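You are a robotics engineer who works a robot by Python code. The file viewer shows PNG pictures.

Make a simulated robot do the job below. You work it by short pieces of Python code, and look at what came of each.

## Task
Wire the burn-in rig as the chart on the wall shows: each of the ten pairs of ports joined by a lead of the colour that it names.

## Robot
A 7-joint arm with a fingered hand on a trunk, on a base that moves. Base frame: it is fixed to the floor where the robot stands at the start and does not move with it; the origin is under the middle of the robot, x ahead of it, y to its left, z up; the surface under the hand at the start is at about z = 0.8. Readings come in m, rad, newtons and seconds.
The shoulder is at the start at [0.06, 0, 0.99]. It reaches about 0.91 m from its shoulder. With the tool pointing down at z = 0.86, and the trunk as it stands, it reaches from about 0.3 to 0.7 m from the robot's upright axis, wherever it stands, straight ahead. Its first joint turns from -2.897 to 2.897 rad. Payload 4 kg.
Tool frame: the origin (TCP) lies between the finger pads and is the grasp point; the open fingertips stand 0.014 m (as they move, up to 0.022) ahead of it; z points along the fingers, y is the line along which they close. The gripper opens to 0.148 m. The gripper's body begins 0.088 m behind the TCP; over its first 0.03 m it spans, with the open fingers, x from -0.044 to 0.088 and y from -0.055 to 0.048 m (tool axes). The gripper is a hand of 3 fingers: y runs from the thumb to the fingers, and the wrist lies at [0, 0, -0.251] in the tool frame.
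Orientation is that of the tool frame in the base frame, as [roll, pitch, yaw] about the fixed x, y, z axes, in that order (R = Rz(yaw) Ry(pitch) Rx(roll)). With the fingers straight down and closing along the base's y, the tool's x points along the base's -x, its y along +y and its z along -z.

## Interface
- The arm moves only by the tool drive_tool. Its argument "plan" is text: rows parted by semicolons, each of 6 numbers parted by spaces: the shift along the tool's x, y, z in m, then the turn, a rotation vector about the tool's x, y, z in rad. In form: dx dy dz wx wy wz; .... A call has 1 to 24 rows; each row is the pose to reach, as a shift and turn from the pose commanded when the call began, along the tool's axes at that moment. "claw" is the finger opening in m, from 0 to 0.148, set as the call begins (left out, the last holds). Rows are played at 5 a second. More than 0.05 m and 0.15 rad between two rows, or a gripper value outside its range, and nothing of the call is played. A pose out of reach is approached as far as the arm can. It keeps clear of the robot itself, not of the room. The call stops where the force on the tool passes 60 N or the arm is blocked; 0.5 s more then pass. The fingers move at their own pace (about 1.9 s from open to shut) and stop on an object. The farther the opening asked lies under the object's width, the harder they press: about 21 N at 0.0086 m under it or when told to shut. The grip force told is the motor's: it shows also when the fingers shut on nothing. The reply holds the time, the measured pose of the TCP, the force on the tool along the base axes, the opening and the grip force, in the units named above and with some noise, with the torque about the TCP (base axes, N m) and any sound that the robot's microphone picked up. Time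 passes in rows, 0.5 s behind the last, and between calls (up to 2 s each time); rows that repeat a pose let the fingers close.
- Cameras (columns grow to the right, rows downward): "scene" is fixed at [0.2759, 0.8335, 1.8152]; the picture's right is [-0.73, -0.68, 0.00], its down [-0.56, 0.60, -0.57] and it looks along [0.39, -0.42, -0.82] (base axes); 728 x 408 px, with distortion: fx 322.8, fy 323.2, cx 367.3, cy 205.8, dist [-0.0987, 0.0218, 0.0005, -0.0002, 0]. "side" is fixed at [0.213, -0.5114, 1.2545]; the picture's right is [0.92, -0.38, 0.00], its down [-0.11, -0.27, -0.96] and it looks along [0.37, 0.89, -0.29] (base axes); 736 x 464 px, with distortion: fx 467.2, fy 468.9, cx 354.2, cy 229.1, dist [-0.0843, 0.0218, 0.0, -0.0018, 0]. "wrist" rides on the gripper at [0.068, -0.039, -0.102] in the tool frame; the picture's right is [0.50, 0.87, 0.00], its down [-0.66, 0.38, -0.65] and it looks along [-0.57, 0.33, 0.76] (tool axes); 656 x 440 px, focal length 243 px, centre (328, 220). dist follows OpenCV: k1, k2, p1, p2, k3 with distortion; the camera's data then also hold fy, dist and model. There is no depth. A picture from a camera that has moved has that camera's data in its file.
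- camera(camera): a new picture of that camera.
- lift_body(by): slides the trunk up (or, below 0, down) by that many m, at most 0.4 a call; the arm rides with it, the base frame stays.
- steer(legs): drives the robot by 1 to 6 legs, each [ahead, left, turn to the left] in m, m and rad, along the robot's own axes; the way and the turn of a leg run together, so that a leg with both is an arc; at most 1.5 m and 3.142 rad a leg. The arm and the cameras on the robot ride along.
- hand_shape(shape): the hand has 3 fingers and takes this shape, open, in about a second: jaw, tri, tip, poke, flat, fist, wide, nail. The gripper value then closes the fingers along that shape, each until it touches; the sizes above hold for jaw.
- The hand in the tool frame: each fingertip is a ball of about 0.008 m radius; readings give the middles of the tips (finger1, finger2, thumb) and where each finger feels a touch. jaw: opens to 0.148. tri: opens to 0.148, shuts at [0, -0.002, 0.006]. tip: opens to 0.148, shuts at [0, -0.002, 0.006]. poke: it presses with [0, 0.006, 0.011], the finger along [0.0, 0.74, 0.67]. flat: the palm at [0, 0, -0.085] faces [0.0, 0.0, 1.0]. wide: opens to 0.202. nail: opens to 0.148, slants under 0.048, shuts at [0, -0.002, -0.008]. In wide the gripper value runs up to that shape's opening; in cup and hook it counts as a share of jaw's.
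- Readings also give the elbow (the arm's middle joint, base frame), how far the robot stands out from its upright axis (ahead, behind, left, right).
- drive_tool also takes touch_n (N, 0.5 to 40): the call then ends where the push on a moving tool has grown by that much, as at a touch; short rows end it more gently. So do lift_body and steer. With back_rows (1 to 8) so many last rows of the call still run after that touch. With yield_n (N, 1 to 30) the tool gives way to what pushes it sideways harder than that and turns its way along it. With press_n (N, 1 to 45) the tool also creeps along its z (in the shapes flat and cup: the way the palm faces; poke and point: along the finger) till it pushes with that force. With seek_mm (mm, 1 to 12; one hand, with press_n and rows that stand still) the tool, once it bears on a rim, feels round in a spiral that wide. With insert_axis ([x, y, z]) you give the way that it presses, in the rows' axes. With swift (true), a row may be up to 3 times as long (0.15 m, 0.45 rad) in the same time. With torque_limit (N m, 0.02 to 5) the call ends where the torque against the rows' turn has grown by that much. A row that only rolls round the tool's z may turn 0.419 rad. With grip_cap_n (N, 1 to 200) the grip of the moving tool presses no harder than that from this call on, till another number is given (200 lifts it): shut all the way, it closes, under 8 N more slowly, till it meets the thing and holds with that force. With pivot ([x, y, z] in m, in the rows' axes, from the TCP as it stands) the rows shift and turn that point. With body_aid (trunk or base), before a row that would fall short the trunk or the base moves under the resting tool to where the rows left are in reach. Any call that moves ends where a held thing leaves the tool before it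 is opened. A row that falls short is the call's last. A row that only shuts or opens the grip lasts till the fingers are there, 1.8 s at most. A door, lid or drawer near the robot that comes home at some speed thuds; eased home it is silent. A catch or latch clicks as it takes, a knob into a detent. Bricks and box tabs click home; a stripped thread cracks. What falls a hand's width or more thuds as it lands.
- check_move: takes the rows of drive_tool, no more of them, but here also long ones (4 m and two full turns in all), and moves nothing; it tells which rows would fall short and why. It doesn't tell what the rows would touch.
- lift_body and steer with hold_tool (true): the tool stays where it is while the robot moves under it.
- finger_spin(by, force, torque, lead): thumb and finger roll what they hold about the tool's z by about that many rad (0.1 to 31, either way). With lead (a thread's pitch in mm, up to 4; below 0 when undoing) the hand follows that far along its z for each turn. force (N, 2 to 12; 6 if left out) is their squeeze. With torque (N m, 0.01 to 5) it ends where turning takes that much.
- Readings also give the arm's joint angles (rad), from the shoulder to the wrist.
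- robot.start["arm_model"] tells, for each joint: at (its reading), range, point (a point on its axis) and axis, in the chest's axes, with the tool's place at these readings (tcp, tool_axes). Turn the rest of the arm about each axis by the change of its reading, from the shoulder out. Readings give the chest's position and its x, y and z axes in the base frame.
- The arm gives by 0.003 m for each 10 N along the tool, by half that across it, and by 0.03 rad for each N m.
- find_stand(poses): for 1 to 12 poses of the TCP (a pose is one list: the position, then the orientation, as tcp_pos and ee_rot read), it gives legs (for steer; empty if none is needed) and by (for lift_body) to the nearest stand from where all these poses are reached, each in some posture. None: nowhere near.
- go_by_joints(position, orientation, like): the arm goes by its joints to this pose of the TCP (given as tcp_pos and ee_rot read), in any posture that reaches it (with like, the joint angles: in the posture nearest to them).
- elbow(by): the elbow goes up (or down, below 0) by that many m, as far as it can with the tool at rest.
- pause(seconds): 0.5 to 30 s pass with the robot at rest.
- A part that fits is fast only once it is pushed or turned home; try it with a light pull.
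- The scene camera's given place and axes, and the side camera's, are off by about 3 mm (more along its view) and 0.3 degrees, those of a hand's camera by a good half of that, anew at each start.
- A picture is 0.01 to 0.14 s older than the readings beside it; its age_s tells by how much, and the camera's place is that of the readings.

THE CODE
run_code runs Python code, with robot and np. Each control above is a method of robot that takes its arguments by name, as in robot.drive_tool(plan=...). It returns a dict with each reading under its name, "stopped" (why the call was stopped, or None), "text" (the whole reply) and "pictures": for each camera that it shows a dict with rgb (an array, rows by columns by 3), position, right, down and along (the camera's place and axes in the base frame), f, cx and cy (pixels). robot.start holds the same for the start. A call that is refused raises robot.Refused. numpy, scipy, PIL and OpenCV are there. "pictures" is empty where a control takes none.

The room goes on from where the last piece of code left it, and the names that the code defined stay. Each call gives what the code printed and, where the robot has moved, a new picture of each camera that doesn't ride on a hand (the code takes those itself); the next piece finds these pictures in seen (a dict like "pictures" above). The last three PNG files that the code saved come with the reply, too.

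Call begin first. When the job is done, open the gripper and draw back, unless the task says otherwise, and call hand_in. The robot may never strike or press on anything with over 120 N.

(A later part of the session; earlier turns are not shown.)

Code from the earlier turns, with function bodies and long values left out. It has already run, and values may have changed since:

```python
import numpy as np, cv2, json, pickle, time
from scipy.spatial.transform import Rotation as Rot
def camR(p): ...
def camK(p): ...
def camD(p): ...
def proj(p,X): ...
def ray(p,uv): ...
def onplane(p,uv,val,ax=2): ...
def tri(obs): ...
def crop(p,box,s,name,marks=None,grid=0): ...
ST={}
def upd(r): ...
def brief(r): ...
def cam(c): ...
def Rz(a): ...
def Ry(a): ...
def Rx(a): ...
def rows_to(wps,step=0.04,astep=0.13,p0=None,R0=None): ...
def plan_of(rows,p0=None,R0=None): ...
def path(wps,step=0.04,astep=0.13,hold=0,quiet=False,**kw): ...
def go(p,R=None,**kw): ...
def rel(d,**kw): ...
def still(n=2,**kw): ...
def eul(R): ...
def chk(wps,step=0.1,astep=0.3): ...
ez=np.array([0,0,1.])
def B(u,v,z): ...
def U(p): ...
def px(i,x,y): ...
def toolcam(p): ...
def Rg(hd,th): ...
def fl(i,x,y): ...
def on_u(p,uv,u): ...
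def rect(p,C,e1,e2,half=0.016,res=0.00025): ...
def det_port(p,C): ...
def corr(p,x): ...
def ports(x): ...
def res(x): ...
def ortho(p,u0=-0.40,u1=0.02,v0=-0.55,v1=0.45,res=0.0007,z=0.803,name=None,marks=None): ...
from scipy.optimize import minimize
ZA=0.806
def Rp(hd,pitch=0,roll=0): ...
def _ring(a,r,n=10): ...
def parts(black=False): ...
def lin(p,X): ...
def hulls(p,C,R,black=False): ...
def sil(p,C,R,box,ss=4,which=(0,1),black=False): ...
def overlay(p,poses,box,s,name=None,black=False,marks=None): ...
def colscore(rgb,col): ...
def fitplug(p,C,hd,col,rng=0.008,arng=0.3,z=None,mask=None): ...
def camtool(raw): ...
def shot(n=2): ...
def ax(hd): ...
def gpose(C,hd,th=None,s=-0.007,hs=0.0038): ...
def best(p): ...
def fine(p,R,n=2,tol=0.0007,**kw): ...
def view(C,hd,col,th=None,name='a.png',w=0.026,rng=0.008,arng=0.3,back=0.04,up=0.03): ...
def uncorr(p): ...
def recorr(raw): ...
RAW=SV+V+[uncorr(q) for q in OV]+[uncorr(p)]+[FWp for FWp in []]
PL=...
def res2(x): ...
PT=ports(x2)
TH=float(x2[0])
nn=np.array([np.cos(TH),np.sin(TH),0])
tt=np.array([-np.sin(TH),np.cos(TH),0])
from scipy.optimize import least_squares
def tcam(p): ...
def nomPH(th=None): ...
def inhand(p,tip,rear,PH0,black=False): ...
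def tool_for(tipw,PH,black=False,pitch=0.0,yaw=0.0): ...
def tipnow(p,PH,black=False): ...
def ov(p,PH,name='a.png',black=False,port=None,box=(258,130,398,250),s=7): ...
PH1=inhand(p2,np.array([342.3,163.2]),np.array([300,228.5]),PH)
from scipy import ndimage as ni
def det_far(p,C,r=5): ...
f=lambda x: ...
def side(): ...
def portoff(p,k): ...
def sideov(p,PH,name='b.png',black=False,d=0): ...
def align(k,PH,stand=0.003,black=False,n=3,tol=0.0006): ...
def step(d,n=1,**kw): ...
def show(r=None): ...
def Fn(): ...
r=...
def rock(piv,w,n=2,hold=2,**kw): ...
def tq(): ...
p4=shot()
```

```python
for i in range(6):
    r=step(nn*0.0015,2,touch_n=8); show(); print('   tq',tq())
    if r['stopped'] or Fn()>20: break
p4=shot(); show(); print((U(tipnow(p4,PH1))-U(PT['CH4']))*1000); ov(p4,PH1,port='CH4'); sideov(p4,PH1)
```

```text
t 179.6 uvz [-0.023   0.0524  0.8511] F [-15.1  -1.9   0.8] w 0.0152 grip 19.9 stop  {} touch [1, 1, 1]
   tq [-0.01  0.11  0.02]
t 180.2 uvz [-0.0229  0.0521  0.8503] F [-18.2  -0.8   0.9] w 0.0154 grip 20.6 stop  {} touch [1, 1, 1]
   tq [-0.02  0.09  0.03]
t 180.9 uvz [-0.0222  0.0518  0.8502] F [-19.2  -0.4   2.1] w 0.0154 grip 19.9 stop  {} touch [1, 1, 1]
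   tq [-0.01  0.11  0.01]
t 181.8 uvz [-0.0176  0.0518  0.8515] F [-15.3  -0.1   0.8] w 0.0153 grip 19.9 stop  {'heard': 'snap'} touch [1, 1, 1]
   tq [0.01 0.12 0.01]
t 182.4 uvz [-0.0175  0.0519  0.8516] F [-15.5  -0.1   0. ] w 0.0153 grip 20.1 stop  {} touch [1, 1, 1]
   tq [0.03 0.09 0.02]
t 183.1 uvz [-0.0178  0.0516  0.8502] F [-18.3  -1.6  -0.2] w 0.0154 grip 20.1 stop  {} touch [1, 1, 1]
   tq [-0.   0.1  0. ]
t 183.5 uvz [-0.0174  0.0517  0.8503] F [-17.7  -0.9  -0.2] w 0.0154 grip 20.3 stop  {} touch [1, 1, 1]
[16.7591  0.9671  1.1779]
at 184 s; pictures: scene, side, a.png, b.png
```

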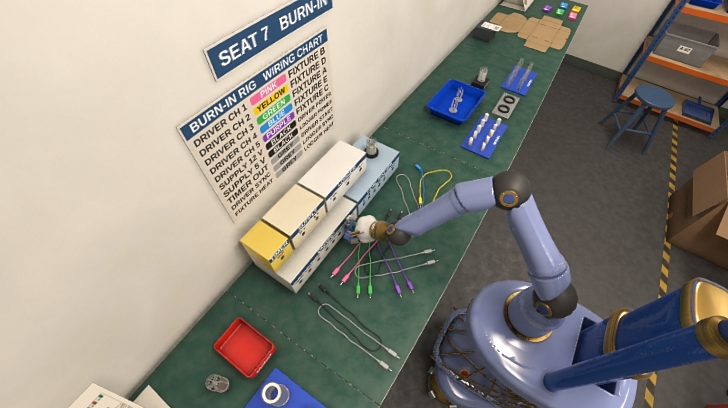

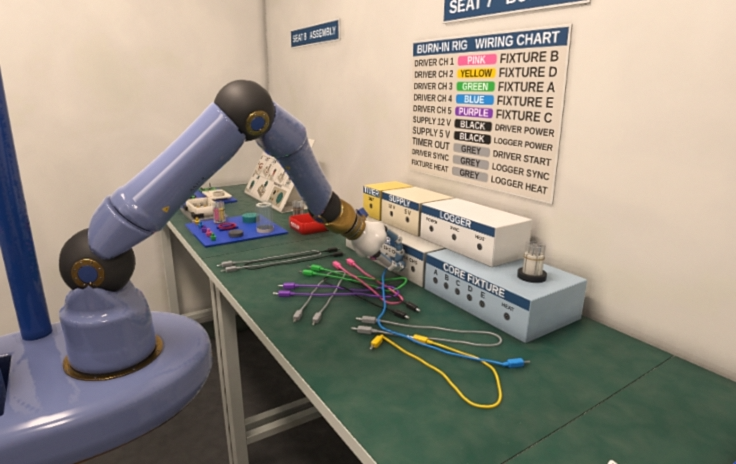

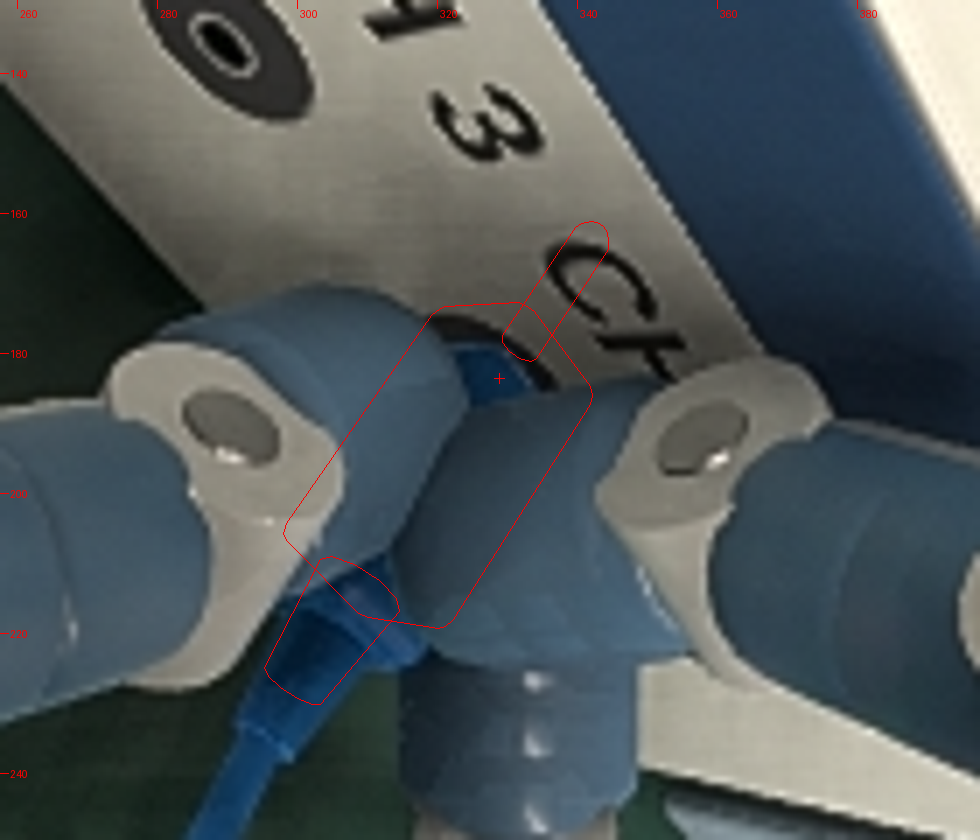

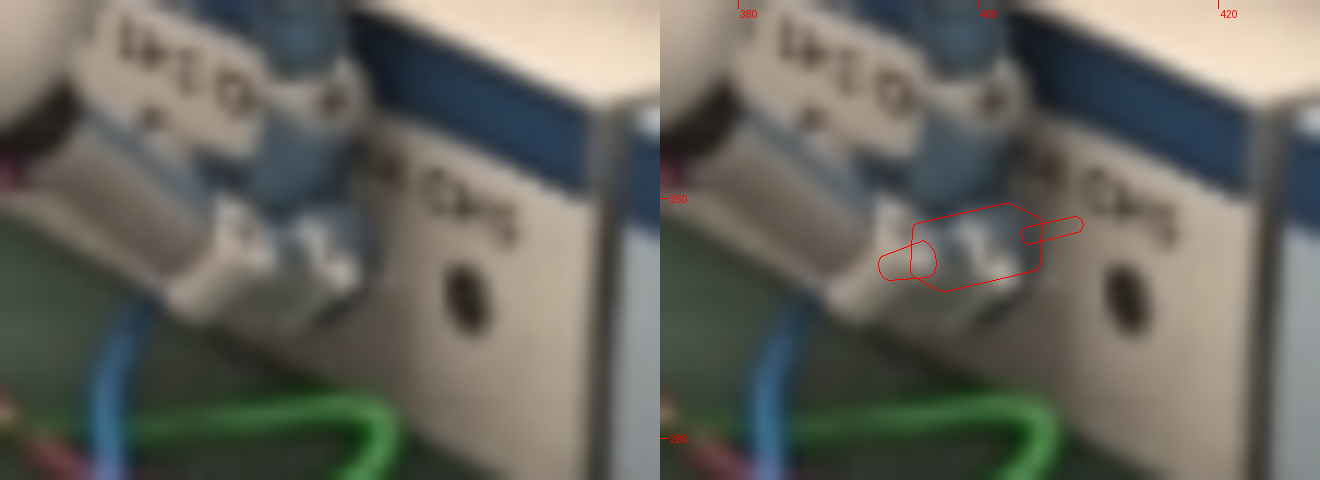

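```python
for i in range(8):
    step(-nn*0.002,1); still(2); show()
    if Fn()<2.5: break
still(3,claw=0.022); show(); print(ST['r']['fingertips'])
step(-nn*0.012+ez*0.025,5,touch_n=4); show()
step(-nn*0.03+ez*0.01,3); 
p5=shot(); show()
C=PT['CH4']-0.013*nn
overlay(p5,[(C,Rp(TH))],(240,40,440,200),5,'a.png')
b=side(); c=proj(b,C).astype(int); overlay(b,[(C,Rp(TH))],(c[0]-40,c[1]-30,c[0]+40,c[1]+30),10,'b.png')
```

```text
t 185.0 uvz [-0.0121  0.0523  0.8512] F [-4.1  0.7  1. ] w 0.0099 grip 12.8 stop stopped in row 2: the held thing left the tool; the commanded pose is  {} touch []
t 186.6 uvz [-0.0157  0.0523  0.8505] F [-0.3  0.6  2.1] w 0.0053 grip 20.2 stop  {} touch [0, 1, 1]
t 188.3 uvz [-0.0196  0.0516  0.8501] F [-6.5  1.  -1.2] w 0.0204 grip 0.0 stop  {} touch [1, 0, 0]
[[0.0117, 0.0067, 0.0043], [-0.0158, 0.0095, 0.0062], [0.0006, -0.0192, 0.0057]]
t 189.9 uvz [-0.0299  0.0519  0.8746] F [-7.8  1.3 -2.1] w 0.0216 grip 0.1 stop  {} touch [1, 0, 0]
t 191.5 uvz [-0.0567  0.0514  0.8833] F [-0.5 -0.2  0.1] w 0.0208 grip 0.0 stop  {} touch []
at 192 s; pictures: scene, side, a.png, b.png
```

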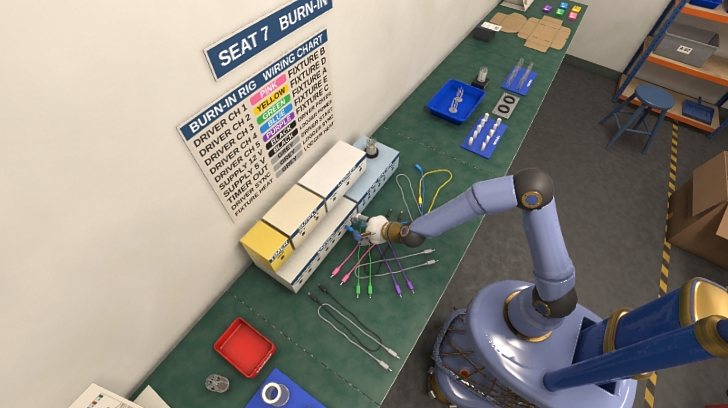

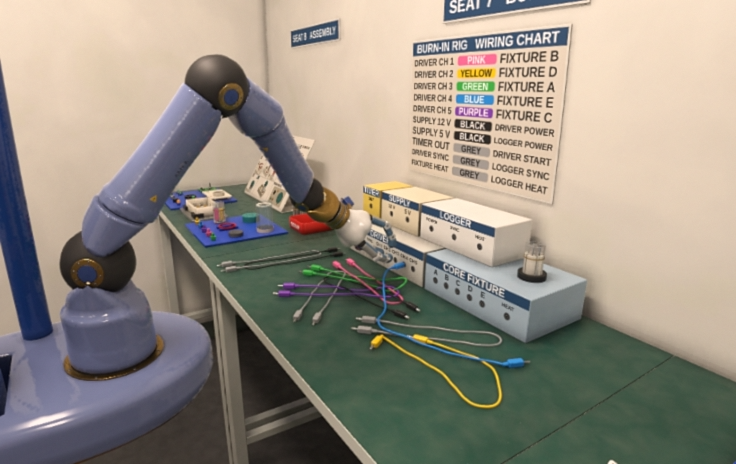

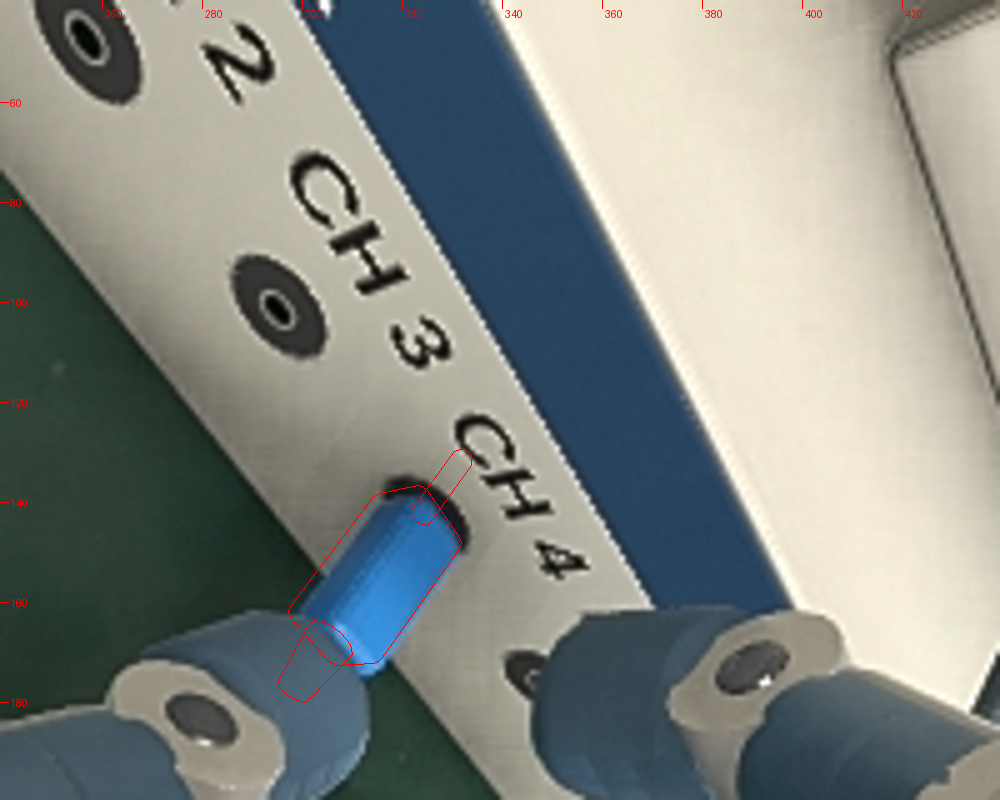

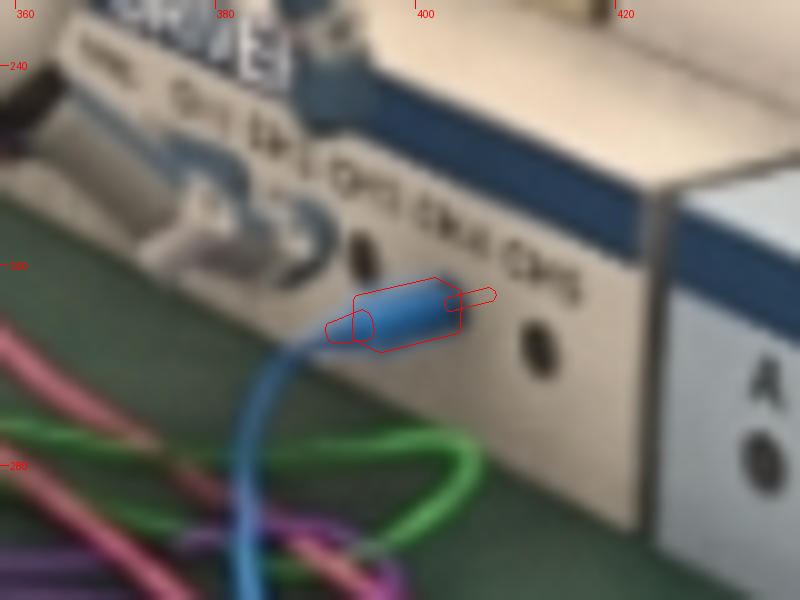

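```python
TG=np.radians(53); R0=Rg(TH,TG)
C=B(-0.0724,-0.3712,ZA); hd=TH+np.radians(15)
path([(B(-0.1,0.05,0.93),R0),(B(-0.12,-0.37,0.92),Rg(hd,TG))],quiet=True,claw=0.026); show()
C,hd,p=view(C,hd,'blue',arng=0.5); show(); print(ST['r']['joint angles'])
```

```text
t 194.7 uvz [-0.1207 -0.3697  0.9197] F [ 0.5 -0.4  0.2] w 0.0247 grip 0.1 stop  {} touch []
fit [-0.0767 -0.3633  0.806 ] -23.6 q 0.93
t 196.0 uvz [-0.1135 -0.3934  0.8495] F [-0.2  0.4  0.2] w 0.0247 grip 0.0 stop  {} touch []
[1.445, 1.175, 1.021, 1.312, -0.047, 0.588, -0.216]
at 196 s; pictures: scene, side, a.png
```

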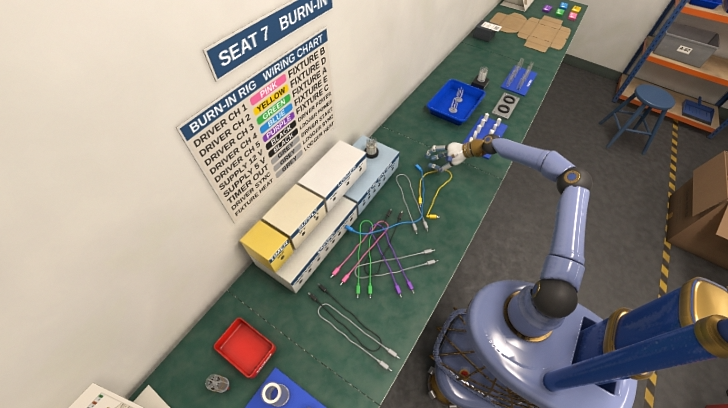

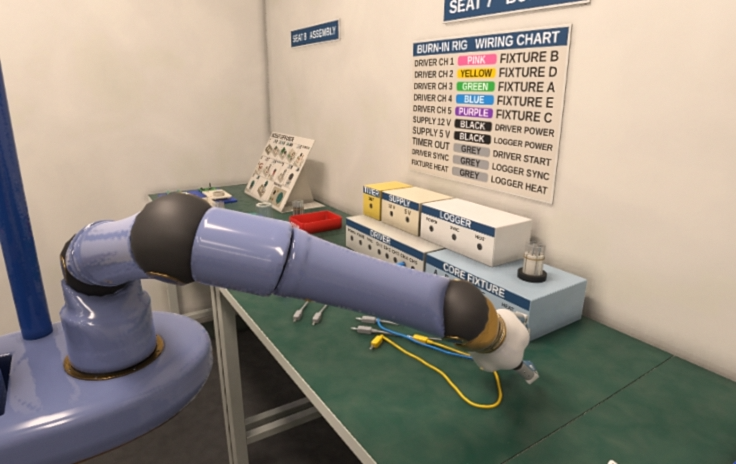

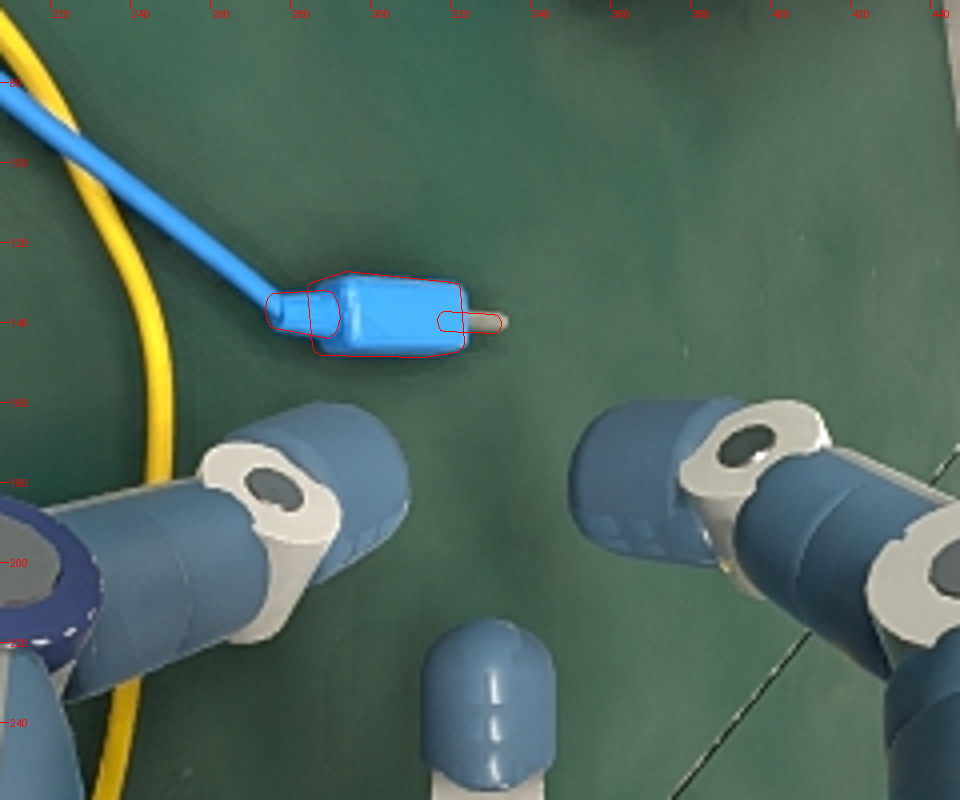

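```python
r=upd(robot.elbow(by=0.15)); show(); print(r['joint angles'],r['elbow'])
DIM=[0.013,0.006,0.0015,0.010,0.0038,0.0026]
lib10=r'''
_dirs=np.array([(1,0,0),(0,1,0),(0,0,1),(.7,.7,0),(.7,0,.7),(0,.7,.7),(.58,.58,.58)])
_sg=np.array([(a,b,c) for a in(-1,1) for b in(-1,1) for c in(-1,1)])
def parts(black=False):
    hl,hw,b,rl,r0,r1=DIM
    pts=(_sg[:,None,:]*(np.array([hl-b,hw-b,hw-b])+b*_dirs[None])).reshape(-1,3)
    pr,pl=(0.00275,0.011) if black else (0.00175,0.014)
    return [pts,np.r_[_ring(-hl,r0),_ring(-hl-rl,r1)],np.r_[_ring(hl,pr),_ring(hl+pl-.001,pr),_ring(hl+pl,pr*.6)]]
'''
exec(lib10)
for i,k in [(20,'y1'),(16,'y1'),(7,'p1'),(18,'p2'),(18,'g1'),(5,'p2')]:
    q=recorr(RAW[i]); C_,h_,col=PL[k]; DIM=[0.013,0.006,0.0015,0.010,0.0038,0.0026]
    C2,h2,qq,box=fitplug(q,C_,TH+np.radians(h_),col,0.005,0.1); sc=colscore(q['rgb'],col)[box[1]:box[3],box[0]:box[2]]
    def f(x):
        global DIM
        DIM=[x[3]*1e-3,x[4]*1e-3,abs(x[5])*1e-3,0.010,0.0038,0.0026]
        return -(sil(q,C2+[x[0]*1e-3,x[1]*1e-3,0],Rp(h2+x[2]*.05),box)*sc).sum()
    x0=np.array([0,0,0,13,6,2.]); s=minimize(f,x0,method='Nelder-Mead',options=dict(initial_simplex=np.vstack([x0,x0+.5*np.eye(6)]),xatol=.02,fatol=.02)); print(k,s.x)
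DIM=[0.013,0.006,0.0015,0.010,0.0038,0.0026]
```

```text
t 197.8 uvz [-0.1134 -0.3935  0.8498] F [ 0.6  0.4 -0.4] w 0.0247 grip 0.0 stop  {'out of reach, approached as far as the arm can': 'row 1'} touch []
[0.922, 0.909, 0.021, 1.311, 1.183, 0.895, -0.895] [0.3132, 0.0878, 1.1669]
y1 [ 2.2143 -2.4638  0.1912 16.5742  6.073   0.1904]
y1 [ 0.167  -0.1974  0.0968 13.9432  6.064   1.7425]
p1 [ 0.3437 -2.9604 -0.0666 16.6664  6.2353  1.9193]
p2 [ 0.4358 -3.1602  0.3156 17.8456  6.3189 -2.1558]
g1 [ 1.0452 -1.2872  0.2375 15.5026  6.0913 -0.3811]
p2 [ 0.1542  0.0545  0.6576 14.7823  6.5041  3.1906]
at 198 s; pictures: scene, side
```

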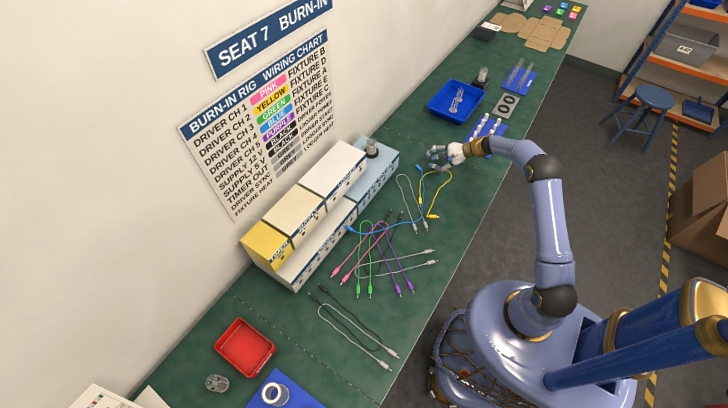

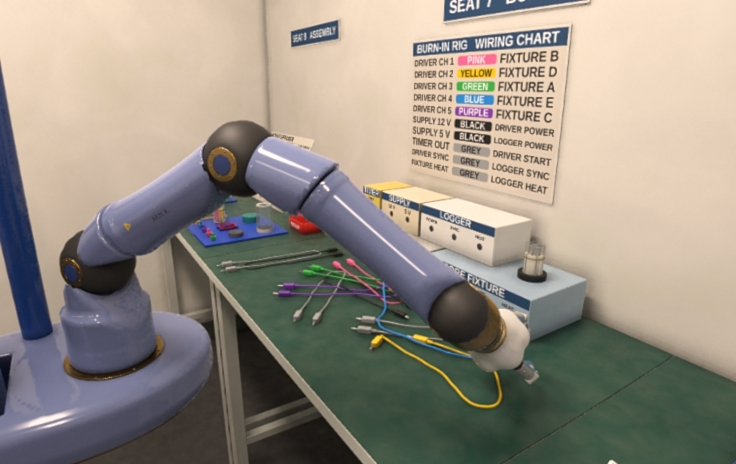

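```python
DIM=[0.013,0.006,0.002,0.010,0.0037,0.0026]
lib11=r'''
def tipsrel(p,C,hd):
    a,l=ax(hd); T=np.array([best(p)+p['tR']@t-C for t in p['tips']]); return np.c_[T@a,T@l,T[:,2]].round(4)*1e3
def Fz(): return ST['r'].get('mean force',ST['r']['contact_force'])[2]
def down(C,hd,th=None,s=-0.0075,w=0.026,name='a.png',black=False):
    G,R=gpose(C,hd,th,s=s)
    r=fine(G+ez*0.02,R,claw=w)
    if r['stopped']: return None
    r=fine(G+ez*0.008,R,step=0.005,touch_n=3)
    if not r['stopped']: r=step(-ez*0.012,12,touch_n=2)
    p=shot(); show(); print(tipsrel(p,C,hd).tolist())
    overlay(p,[(C,Rp(hd))],(228,120,428,280),4,name,black=black); return p
def grab(C,hd,pre=5,name='a.png',black=False):
    still(2,claw=0.020)
    r=step(-ez*0.008,10,touch_n=pre)
    still(2); show()
    still(3,claw=0.0,grip_cap_n=200); still(2); show()
    if Fz()<3: step(-ez*0.003,4,touch_n=3)
    p=shot(); show(); print(tipsrel(p,C,hd).tolist())
    PH=(p['tR'].T@(C-best(p)),p['tR'].T@Rp(hd))
    step(ez*0.025,5); p=shot(); show(); ov(p,PH,name,black=black)
    return PH,p
'''
exec(lib11)
C,hd,p=view(C,hd,'blue',name='b.png'); print(ST['r']['joint angles'])
p=down(C,hd,name='c.png')
```

```text
fit [-0.074  -0.3643  0.806 ] -23.7 q 0.89
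[0.62, 0.62, -0.061, 1.894, 2.485, 0.358, -1.59]
t 207.0 uvz [-0.0815 -0.3586  0.82  ] F [ 0.2 -0.3  0.6] w 0.0262 grip 0.0 stop  {} touch [0, 0, 1]
[[7.8, 2.2, 26.8], [-10.200000000000001, -16.0, 2.7], [-10.9, 20.7, 2.8]]
at 207 s; pictures: scene, side, b.png, c.png
```

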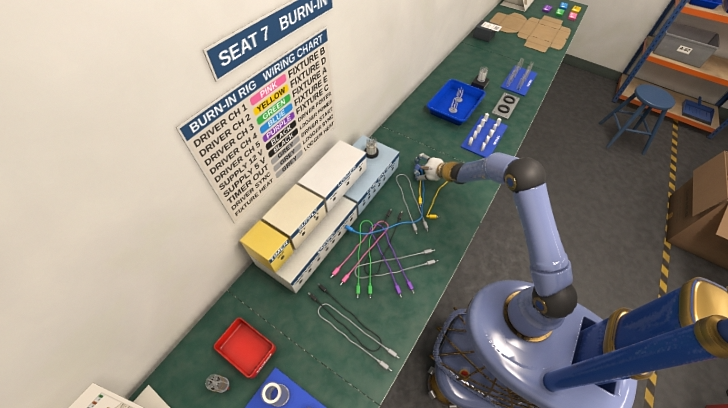

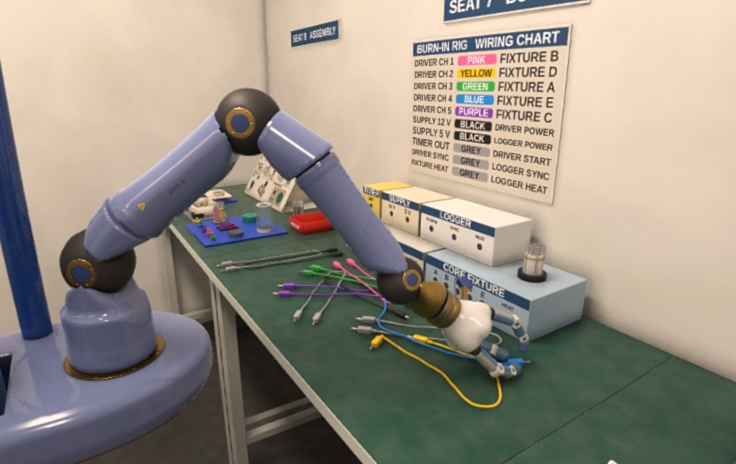

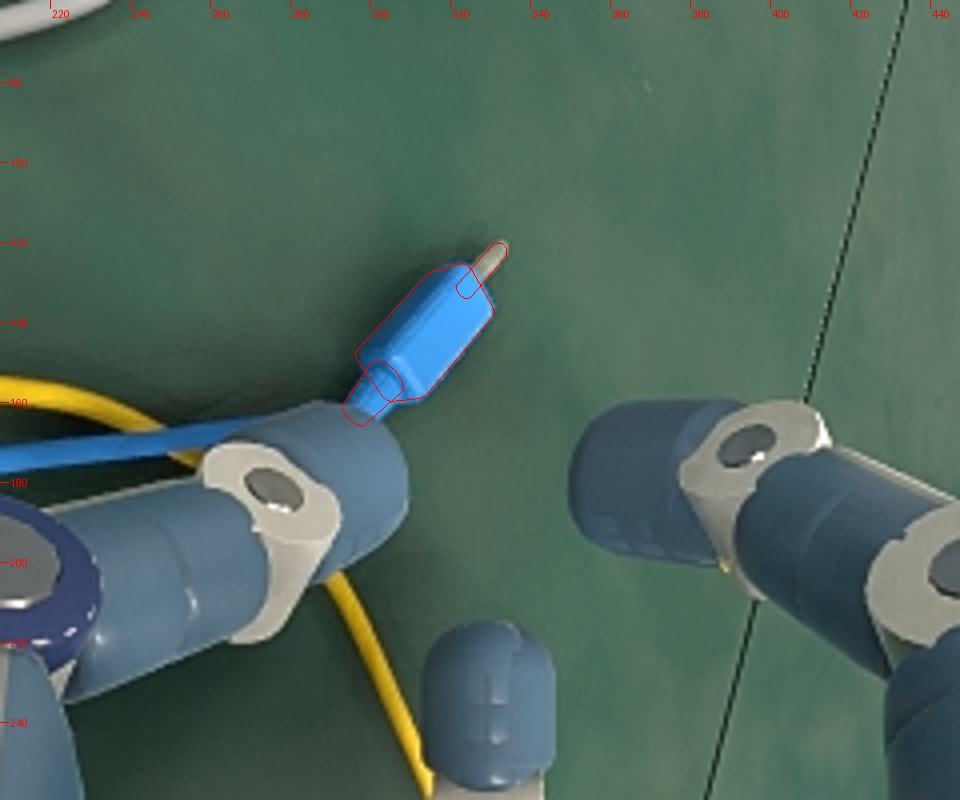

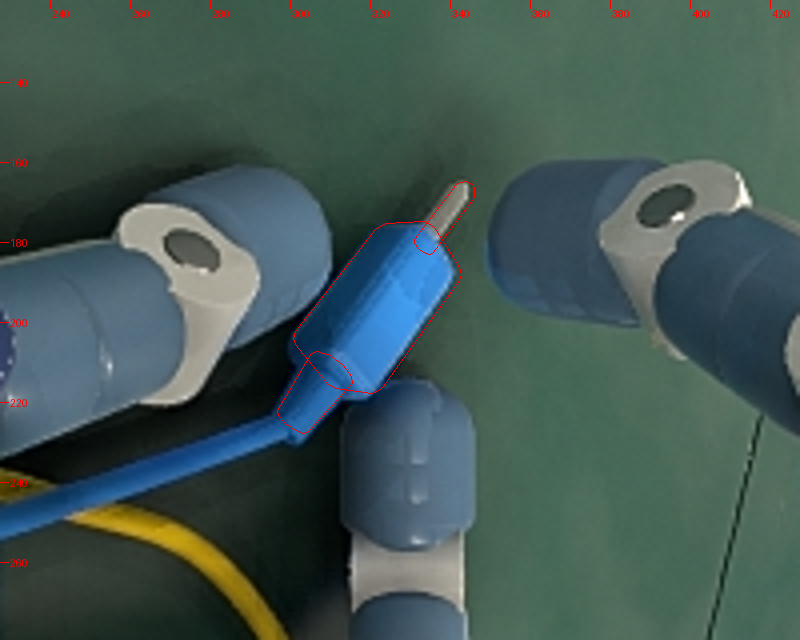

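```python
a,l=ax(hd); step(ez*0.002-l*0.002,1)
PH,p=grab(C,hd)
print(np.array(ST['r']['touch'])@PH[1]*1000-PH[0]@PH[1]*1000)
```

```text
t 210.6 uvz [-0.0817 -0.3599  0.8201] F [ 0.1 -0.1  0.4] w 0.0199 grip 0.0 stop  {} touch []
t 212.5 uvz [-0.0813 -0.3598  0.8207] F [1.2 0.  2.9] w 0.0087 grip 21.1 stop  {} touch [1, 1, 1]
t 214.7 uvz [-0.0804 -0.36    0.8211] F [ 1.7 -0.3  2.8] w 0.0085 grip 20.9 stop  {} touch [1, 1, 1]
[[-4.8, 0.9, 15.100000000000001], [-5.8999999999999995, -11.2, 7.9], [-6.6, 10.6, 8.200000000000001]]
t 216.6 uvz [-0.081  -0.3598  0.8451] F [-0.3  0.5  0. ] w 0.0085 grip 21.3 stop  {} touch [1, 1, 1]
[[-3.2159  1.2166  7.1997]
 [-6.7268 -5.8251  7.853 ]
 [-6.5589  6.318   7.7289]]
at 217 s; pictures: scene, side, a.png
```

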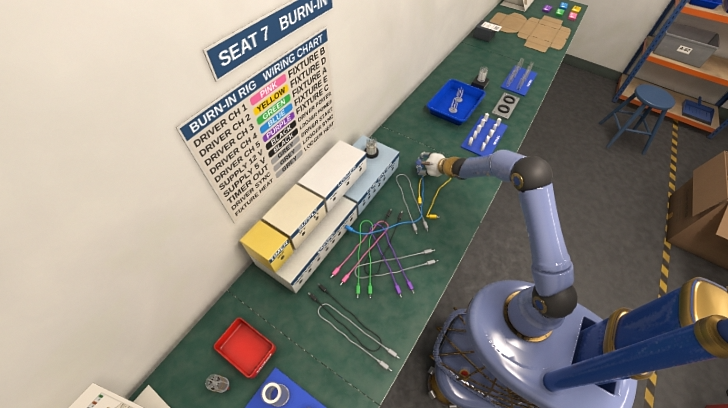

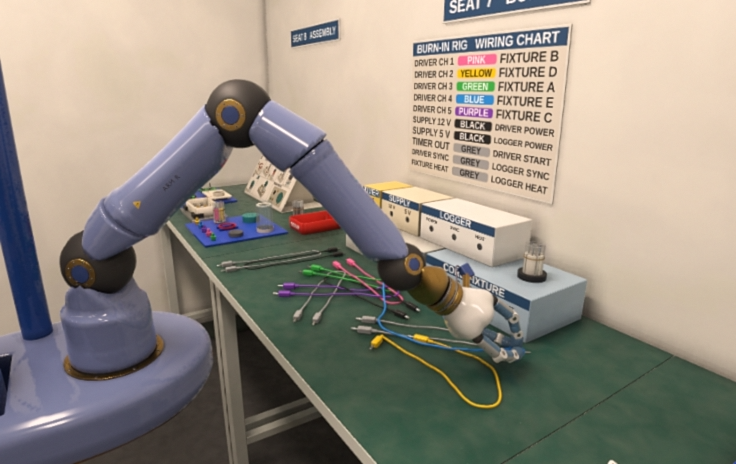

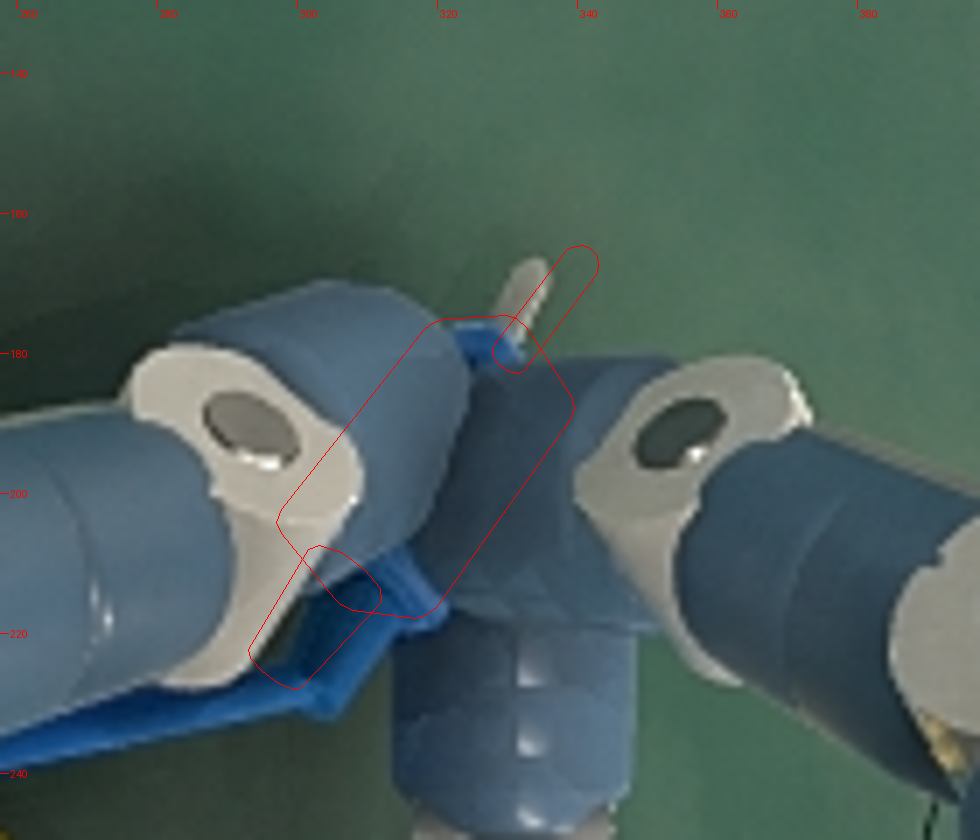

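```python
step(-ez*0.022,8); show()
still(3,claw=0.026); step(ez*0.015,3)
C,hd,p=view(C,hd,'blue',name='b.png')
lib11=r'''
def tipsrel(p,C,hd):
    a,l=ax(hd); T=np.array([best(p)+p['tR']@t-C for t in p['tips']]); return (np.c_[T@a,T@l,T[:,2]]*1e3).round(1)
def Fz(): return ST['r'].get('mean force',ST['r']['contact_force'])[2]
def down(C,hd,th=None,s=-0.007,w=0.026,name='a.png',black=False):
    G,R=gpose(C,hd,th,s=s); a,l=ax(hd)
    r=fine(G+ez*0.02,R,claw=w)
    if r['stopped']: return None
    r=go(G+ez*0.006,R,step=0.004,touch_n=3,quiet=True)
    p=shot(); e=G-best(p); e[2]=0
    if not r['stopped']:
        if np.linalg.norm(e)>0.0007: step(e,1)
        r=step(-ez*0.012,12,touch_n=2)
    p=shot(); show(); print(tipsrel(p,C,hd).tolist())
    overlay(p,[(C,Rp(hd))],(228,120,428,280),4,name,black=black); return p
def grab(C,hd,name='a.png',black=False,F0=4,lift=0.025):
    still(2,claw=0.020)
    for i in range(6):
        step(-ez*0.0015,1); still(2)
        if Fz()>F0: break
    show()
    step(-ez*0.002,3,claw=0.0,grip_cap_n=200); still(3); show()
    p=shot(); show(); print(tipsrel(p,C,hd).tolist())
    PH=(p['tR'].T@(C-best(p)),p['tR'].T@Rp(hd))
    step(ez*lift,5); p=shot(); show(); ov(p,PH,name,black=black)
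    if 'touch' in ST['r'] and all(t is not None for t in ST['r']['touch']): print('touch',((np.array(ST['r']['touch'])-PH[0])@PH[1]*1000).round(1).tolist())
    return PH,p
'''
exec(lib11)
p=down(C,hd,name='c.png')
PH,p=grab(C,hd)
```

```text
t 218.5 uvz [-0.0812 -0.3616  0.824 ] F [-0.2  0.3  1.1] w 0.0082 grip 21.1 stop  {} touch [1, 1, 1]
fit [-0.0764 -0.3648  0.806 ] -21.5 q 0.71
t 229.7 uvz [-0.0824 -0.363   0.8207] F [ 0.  -0.2  2.4] w 0.0259 grip 0.1 stop  {} touch [0, 0, 1]
[[10.2, -0.3, 27.4], [-7.4, -17.9, 2.6], [-8.2, 18.0, 4.0]]
t 234.0 uvz [-0.0818 -0.3614  0.8192] F [-0.9  2.5  6.8] w 0.0168 grip 0.6 stop  {} touch [0, 1, 1]
t 235.7 uvz [-0.0803 -0.3612  0.817 ] F [-1.4  0.4  5.9] w 0.0157 grip 20.8 stop  {} touch [1, 1, 1]
t 236.2 uvz [-0.0803 -0.3612  0.817 ] F [-1.2  0.4  5.3] w 0.0158 grip 21.0 stop  {} touch [1, 1, 1]
[[-3.5, 1.5, 12.9], [-4.6, -10.7, 3.5], [-6.0, 12.1, 3.3]]
t 238.6 uvz [-0.0808 -0.3615  0.8392] F [-0.  -0.  -0.2] w 0.0151 grip 18.9 stop  {} touch [1, 1, 1]
touch [[-1.6, 3.2, 4.4], [-5.8, -4.9, 3.1], [-5.8, 8.3, 3.2]]
at 239 s; pictures: scene, side, b.png, c.png, a.png
```

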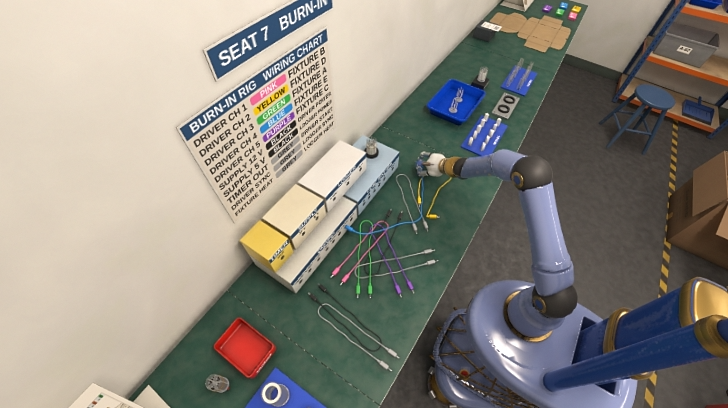

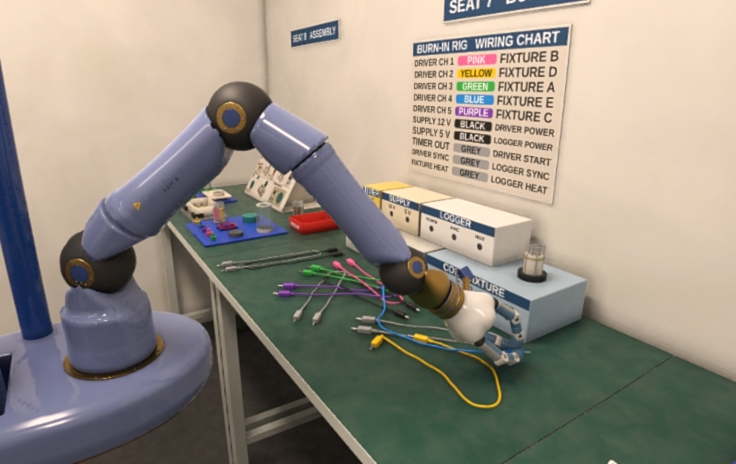

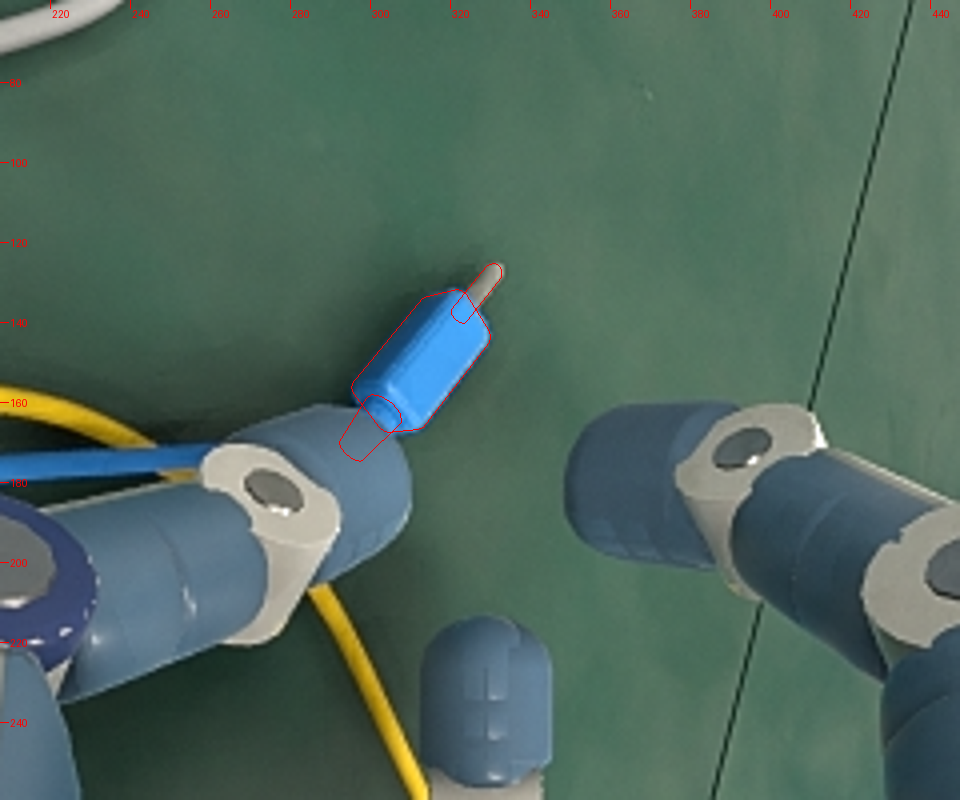

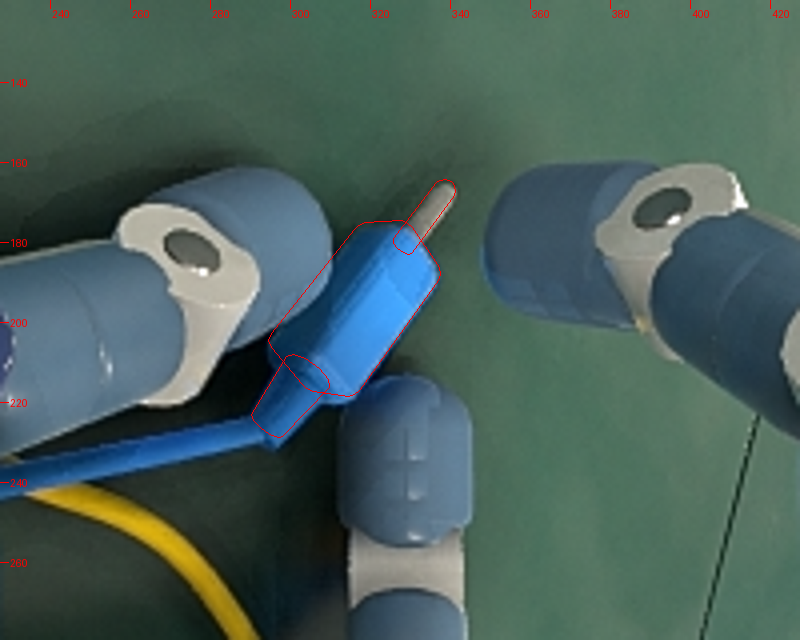

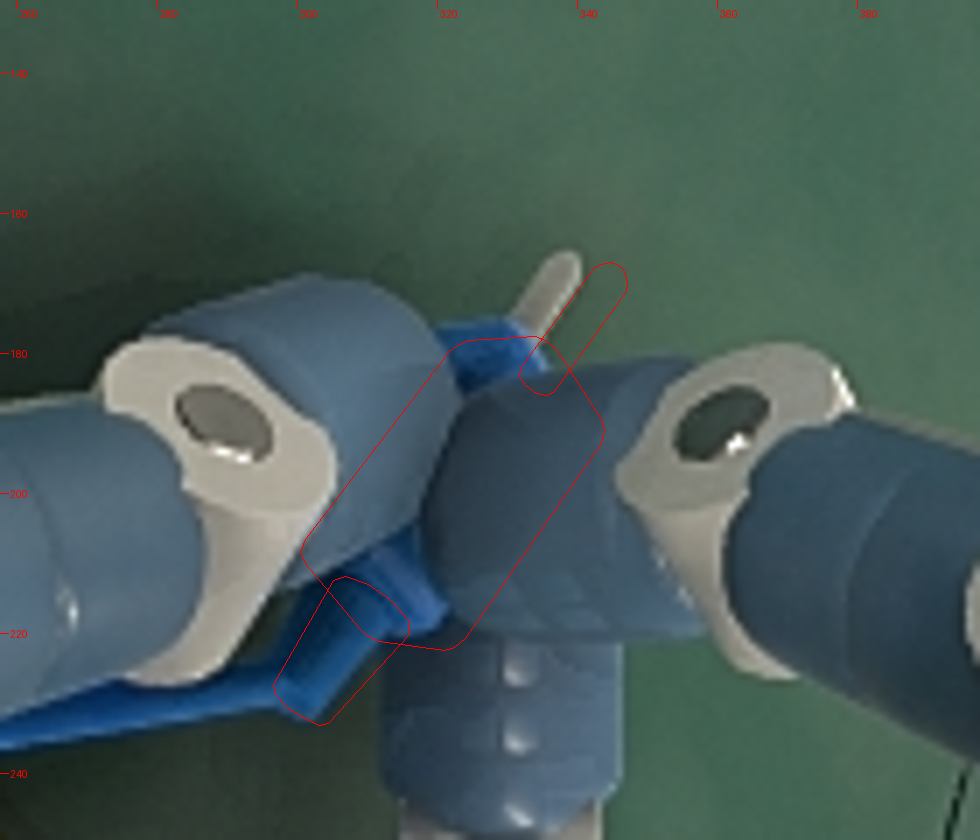

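```python
lib12=r'''
def findtip(p,PH,black=False):
    q=tcam(p); L=0.013+(0.011 if black else 0.014)
    t0,b0=lin(q,np.array([PH[0]+PH[1][:,0]*L,PH[0]+PH[1][:,0]*0.013])); d=(t0-b0)/np.linalg.norm(t0-b0)
    x0,y0=int(t0[0])-16,int(t0[1])-14; S_=4
    im=cv2.resize(p['rgb'][y0:y0+32,x0:x0+32],None,fx=S_,fy=S_,interpolation=cv2.INTER_CUBIC).astype(float)
    s=im.sum(2)+1; m=((im[...,1]-im[...,0])/s<0.035)&(np.abs(im[...,2]-im[...,0])/s<0.06)&(np.abs(im[...,1]-im[...,0])/s<0.05)
    m=ni.binary_opening(m,iterations=3); Lb,n=ni.label(m); bestc=None
    for i in range(1,n+1):
        yy,xx=np.nonzero(Lb==i); P=np.c_[xx+.5,yy+.5]/S_-.5+[x0,y0]
        if len(P)<200: continue
        dist=np.linalg.norm(P.mean(0)-(t0+b0)/2)
        if bestc is None or dist<bestc[0]: bestc=(dist,P)
    if bestc is None: return None
    P=bestc[1]; a=P@d; c=P[a>a.max()-3].mean(0); return c+d*(a.max()-c@d-0.8)
def centre_touch(PH):
    T=[]
    for i in range(3):
        r=upd(robot.pause(seconds=0.5))
        if 'touch' in r and r['touch'][1] is not None and r['touch'][2] is not None: T.append((np.array(r['touch'][1])+r['touch'][2])/2)
    if not T: print('NO SIDE TOUCH'); return PH
    m=(np.mean(T,0)-PH[0])@PH[1]; print('pinch at',(m*1e3).round(1)); return (PH[0]+PH[1][:,1]*m[1],PH[1])
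def inhand(p,tip,rear,PH0,black=False):
    q=tcam(p); L=0.013+(0.011 if black else 0.014)
    def mk(x):
        R=PH0[1]@Rp(x[3],x[4]); piv=PH0[0]+PH0[1]@(np.array([-0.007,0,0.003])+x[:3]); return piv-R@np.array([-0.007,0,0.003]),R
    def f(x):
        C,R=mk(x); uv=lin(q,np.array([C+R[:,0]*(L-0.0008),C-R[:,0]*0.023]))
        return np.r_[(uv[0]-tip)/0.5,(uv[1]-rear)/1.0 if rear is not None else [0,0],x/np.array([.002,.0005,.0009,.03,.06])]
    s=least_squares(f,np.zeros(5),x_scale=[.001]*3+[.03]*2); print('inhand mm',(s.x[:3]*1e3).round(1),'yaw,pitch deg',np.degrees(s.x[3:]).round(1),'res',s.fun[:4].round(1))
    return mk(s.x)
def approach(k,PH,black=False,via=(),stand=0.004,step_=0.02):
    G,R=tool_for(PT[k]-stand*nn,PH,black)
    r=path(list(via)+[(G-0.04*nn+0.02*ez,R),(G-0.012*nn,R)],step=step_,quiet=True)
    if r['stopped']: show(); return None
    go(G-0.002*nn,R,step=0.005,quiet=True,touch_n=4)
    p,d=align(k,PH,stand,black); show(); ov(p,PH,'a.png',black,port=k); sideov(p,PH,'b.png',black,d); return p
'''
exec(lib12)
PHc=centre_touch(PH); p=shot(0); tip=findtip(p,PHc); print(tip)
PH1=inhand(p,tip,np.array([299.9,230.2]),PHc)
p=approach('E',PH1,via=[(B(-0.09,-0.34,0.88),Rg(TH-0.2,TG))])
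```

```text
pinch at [-5.8  2.1  3.2]
[339.1846 166.2942]
inhand mm [-0.6 -0.   0.1] yaw,pitch deg [ 2.  -3.9] res [ 0.2  0.2 -0.3 -0.5]
port seen off [0.  1.1 2.4] tip err [-1.5  1.6 -0.9]
port seen off [ 0.  -0.1  0.6] tip err [-2.   0.9  2.5]
port seen off [-0.   0.1  1.1] tip err [ 0.6  0.4 -0.7]
t 248.2 uvz [-0.0365 -0.2112  0.8459] F [ 0.1 -0.2 -0.1] w 0.0156 grip 20.8 stop  {} touch [1, 1, 1]
at 248 s; pictures: scene, side, a.png, b.png
```

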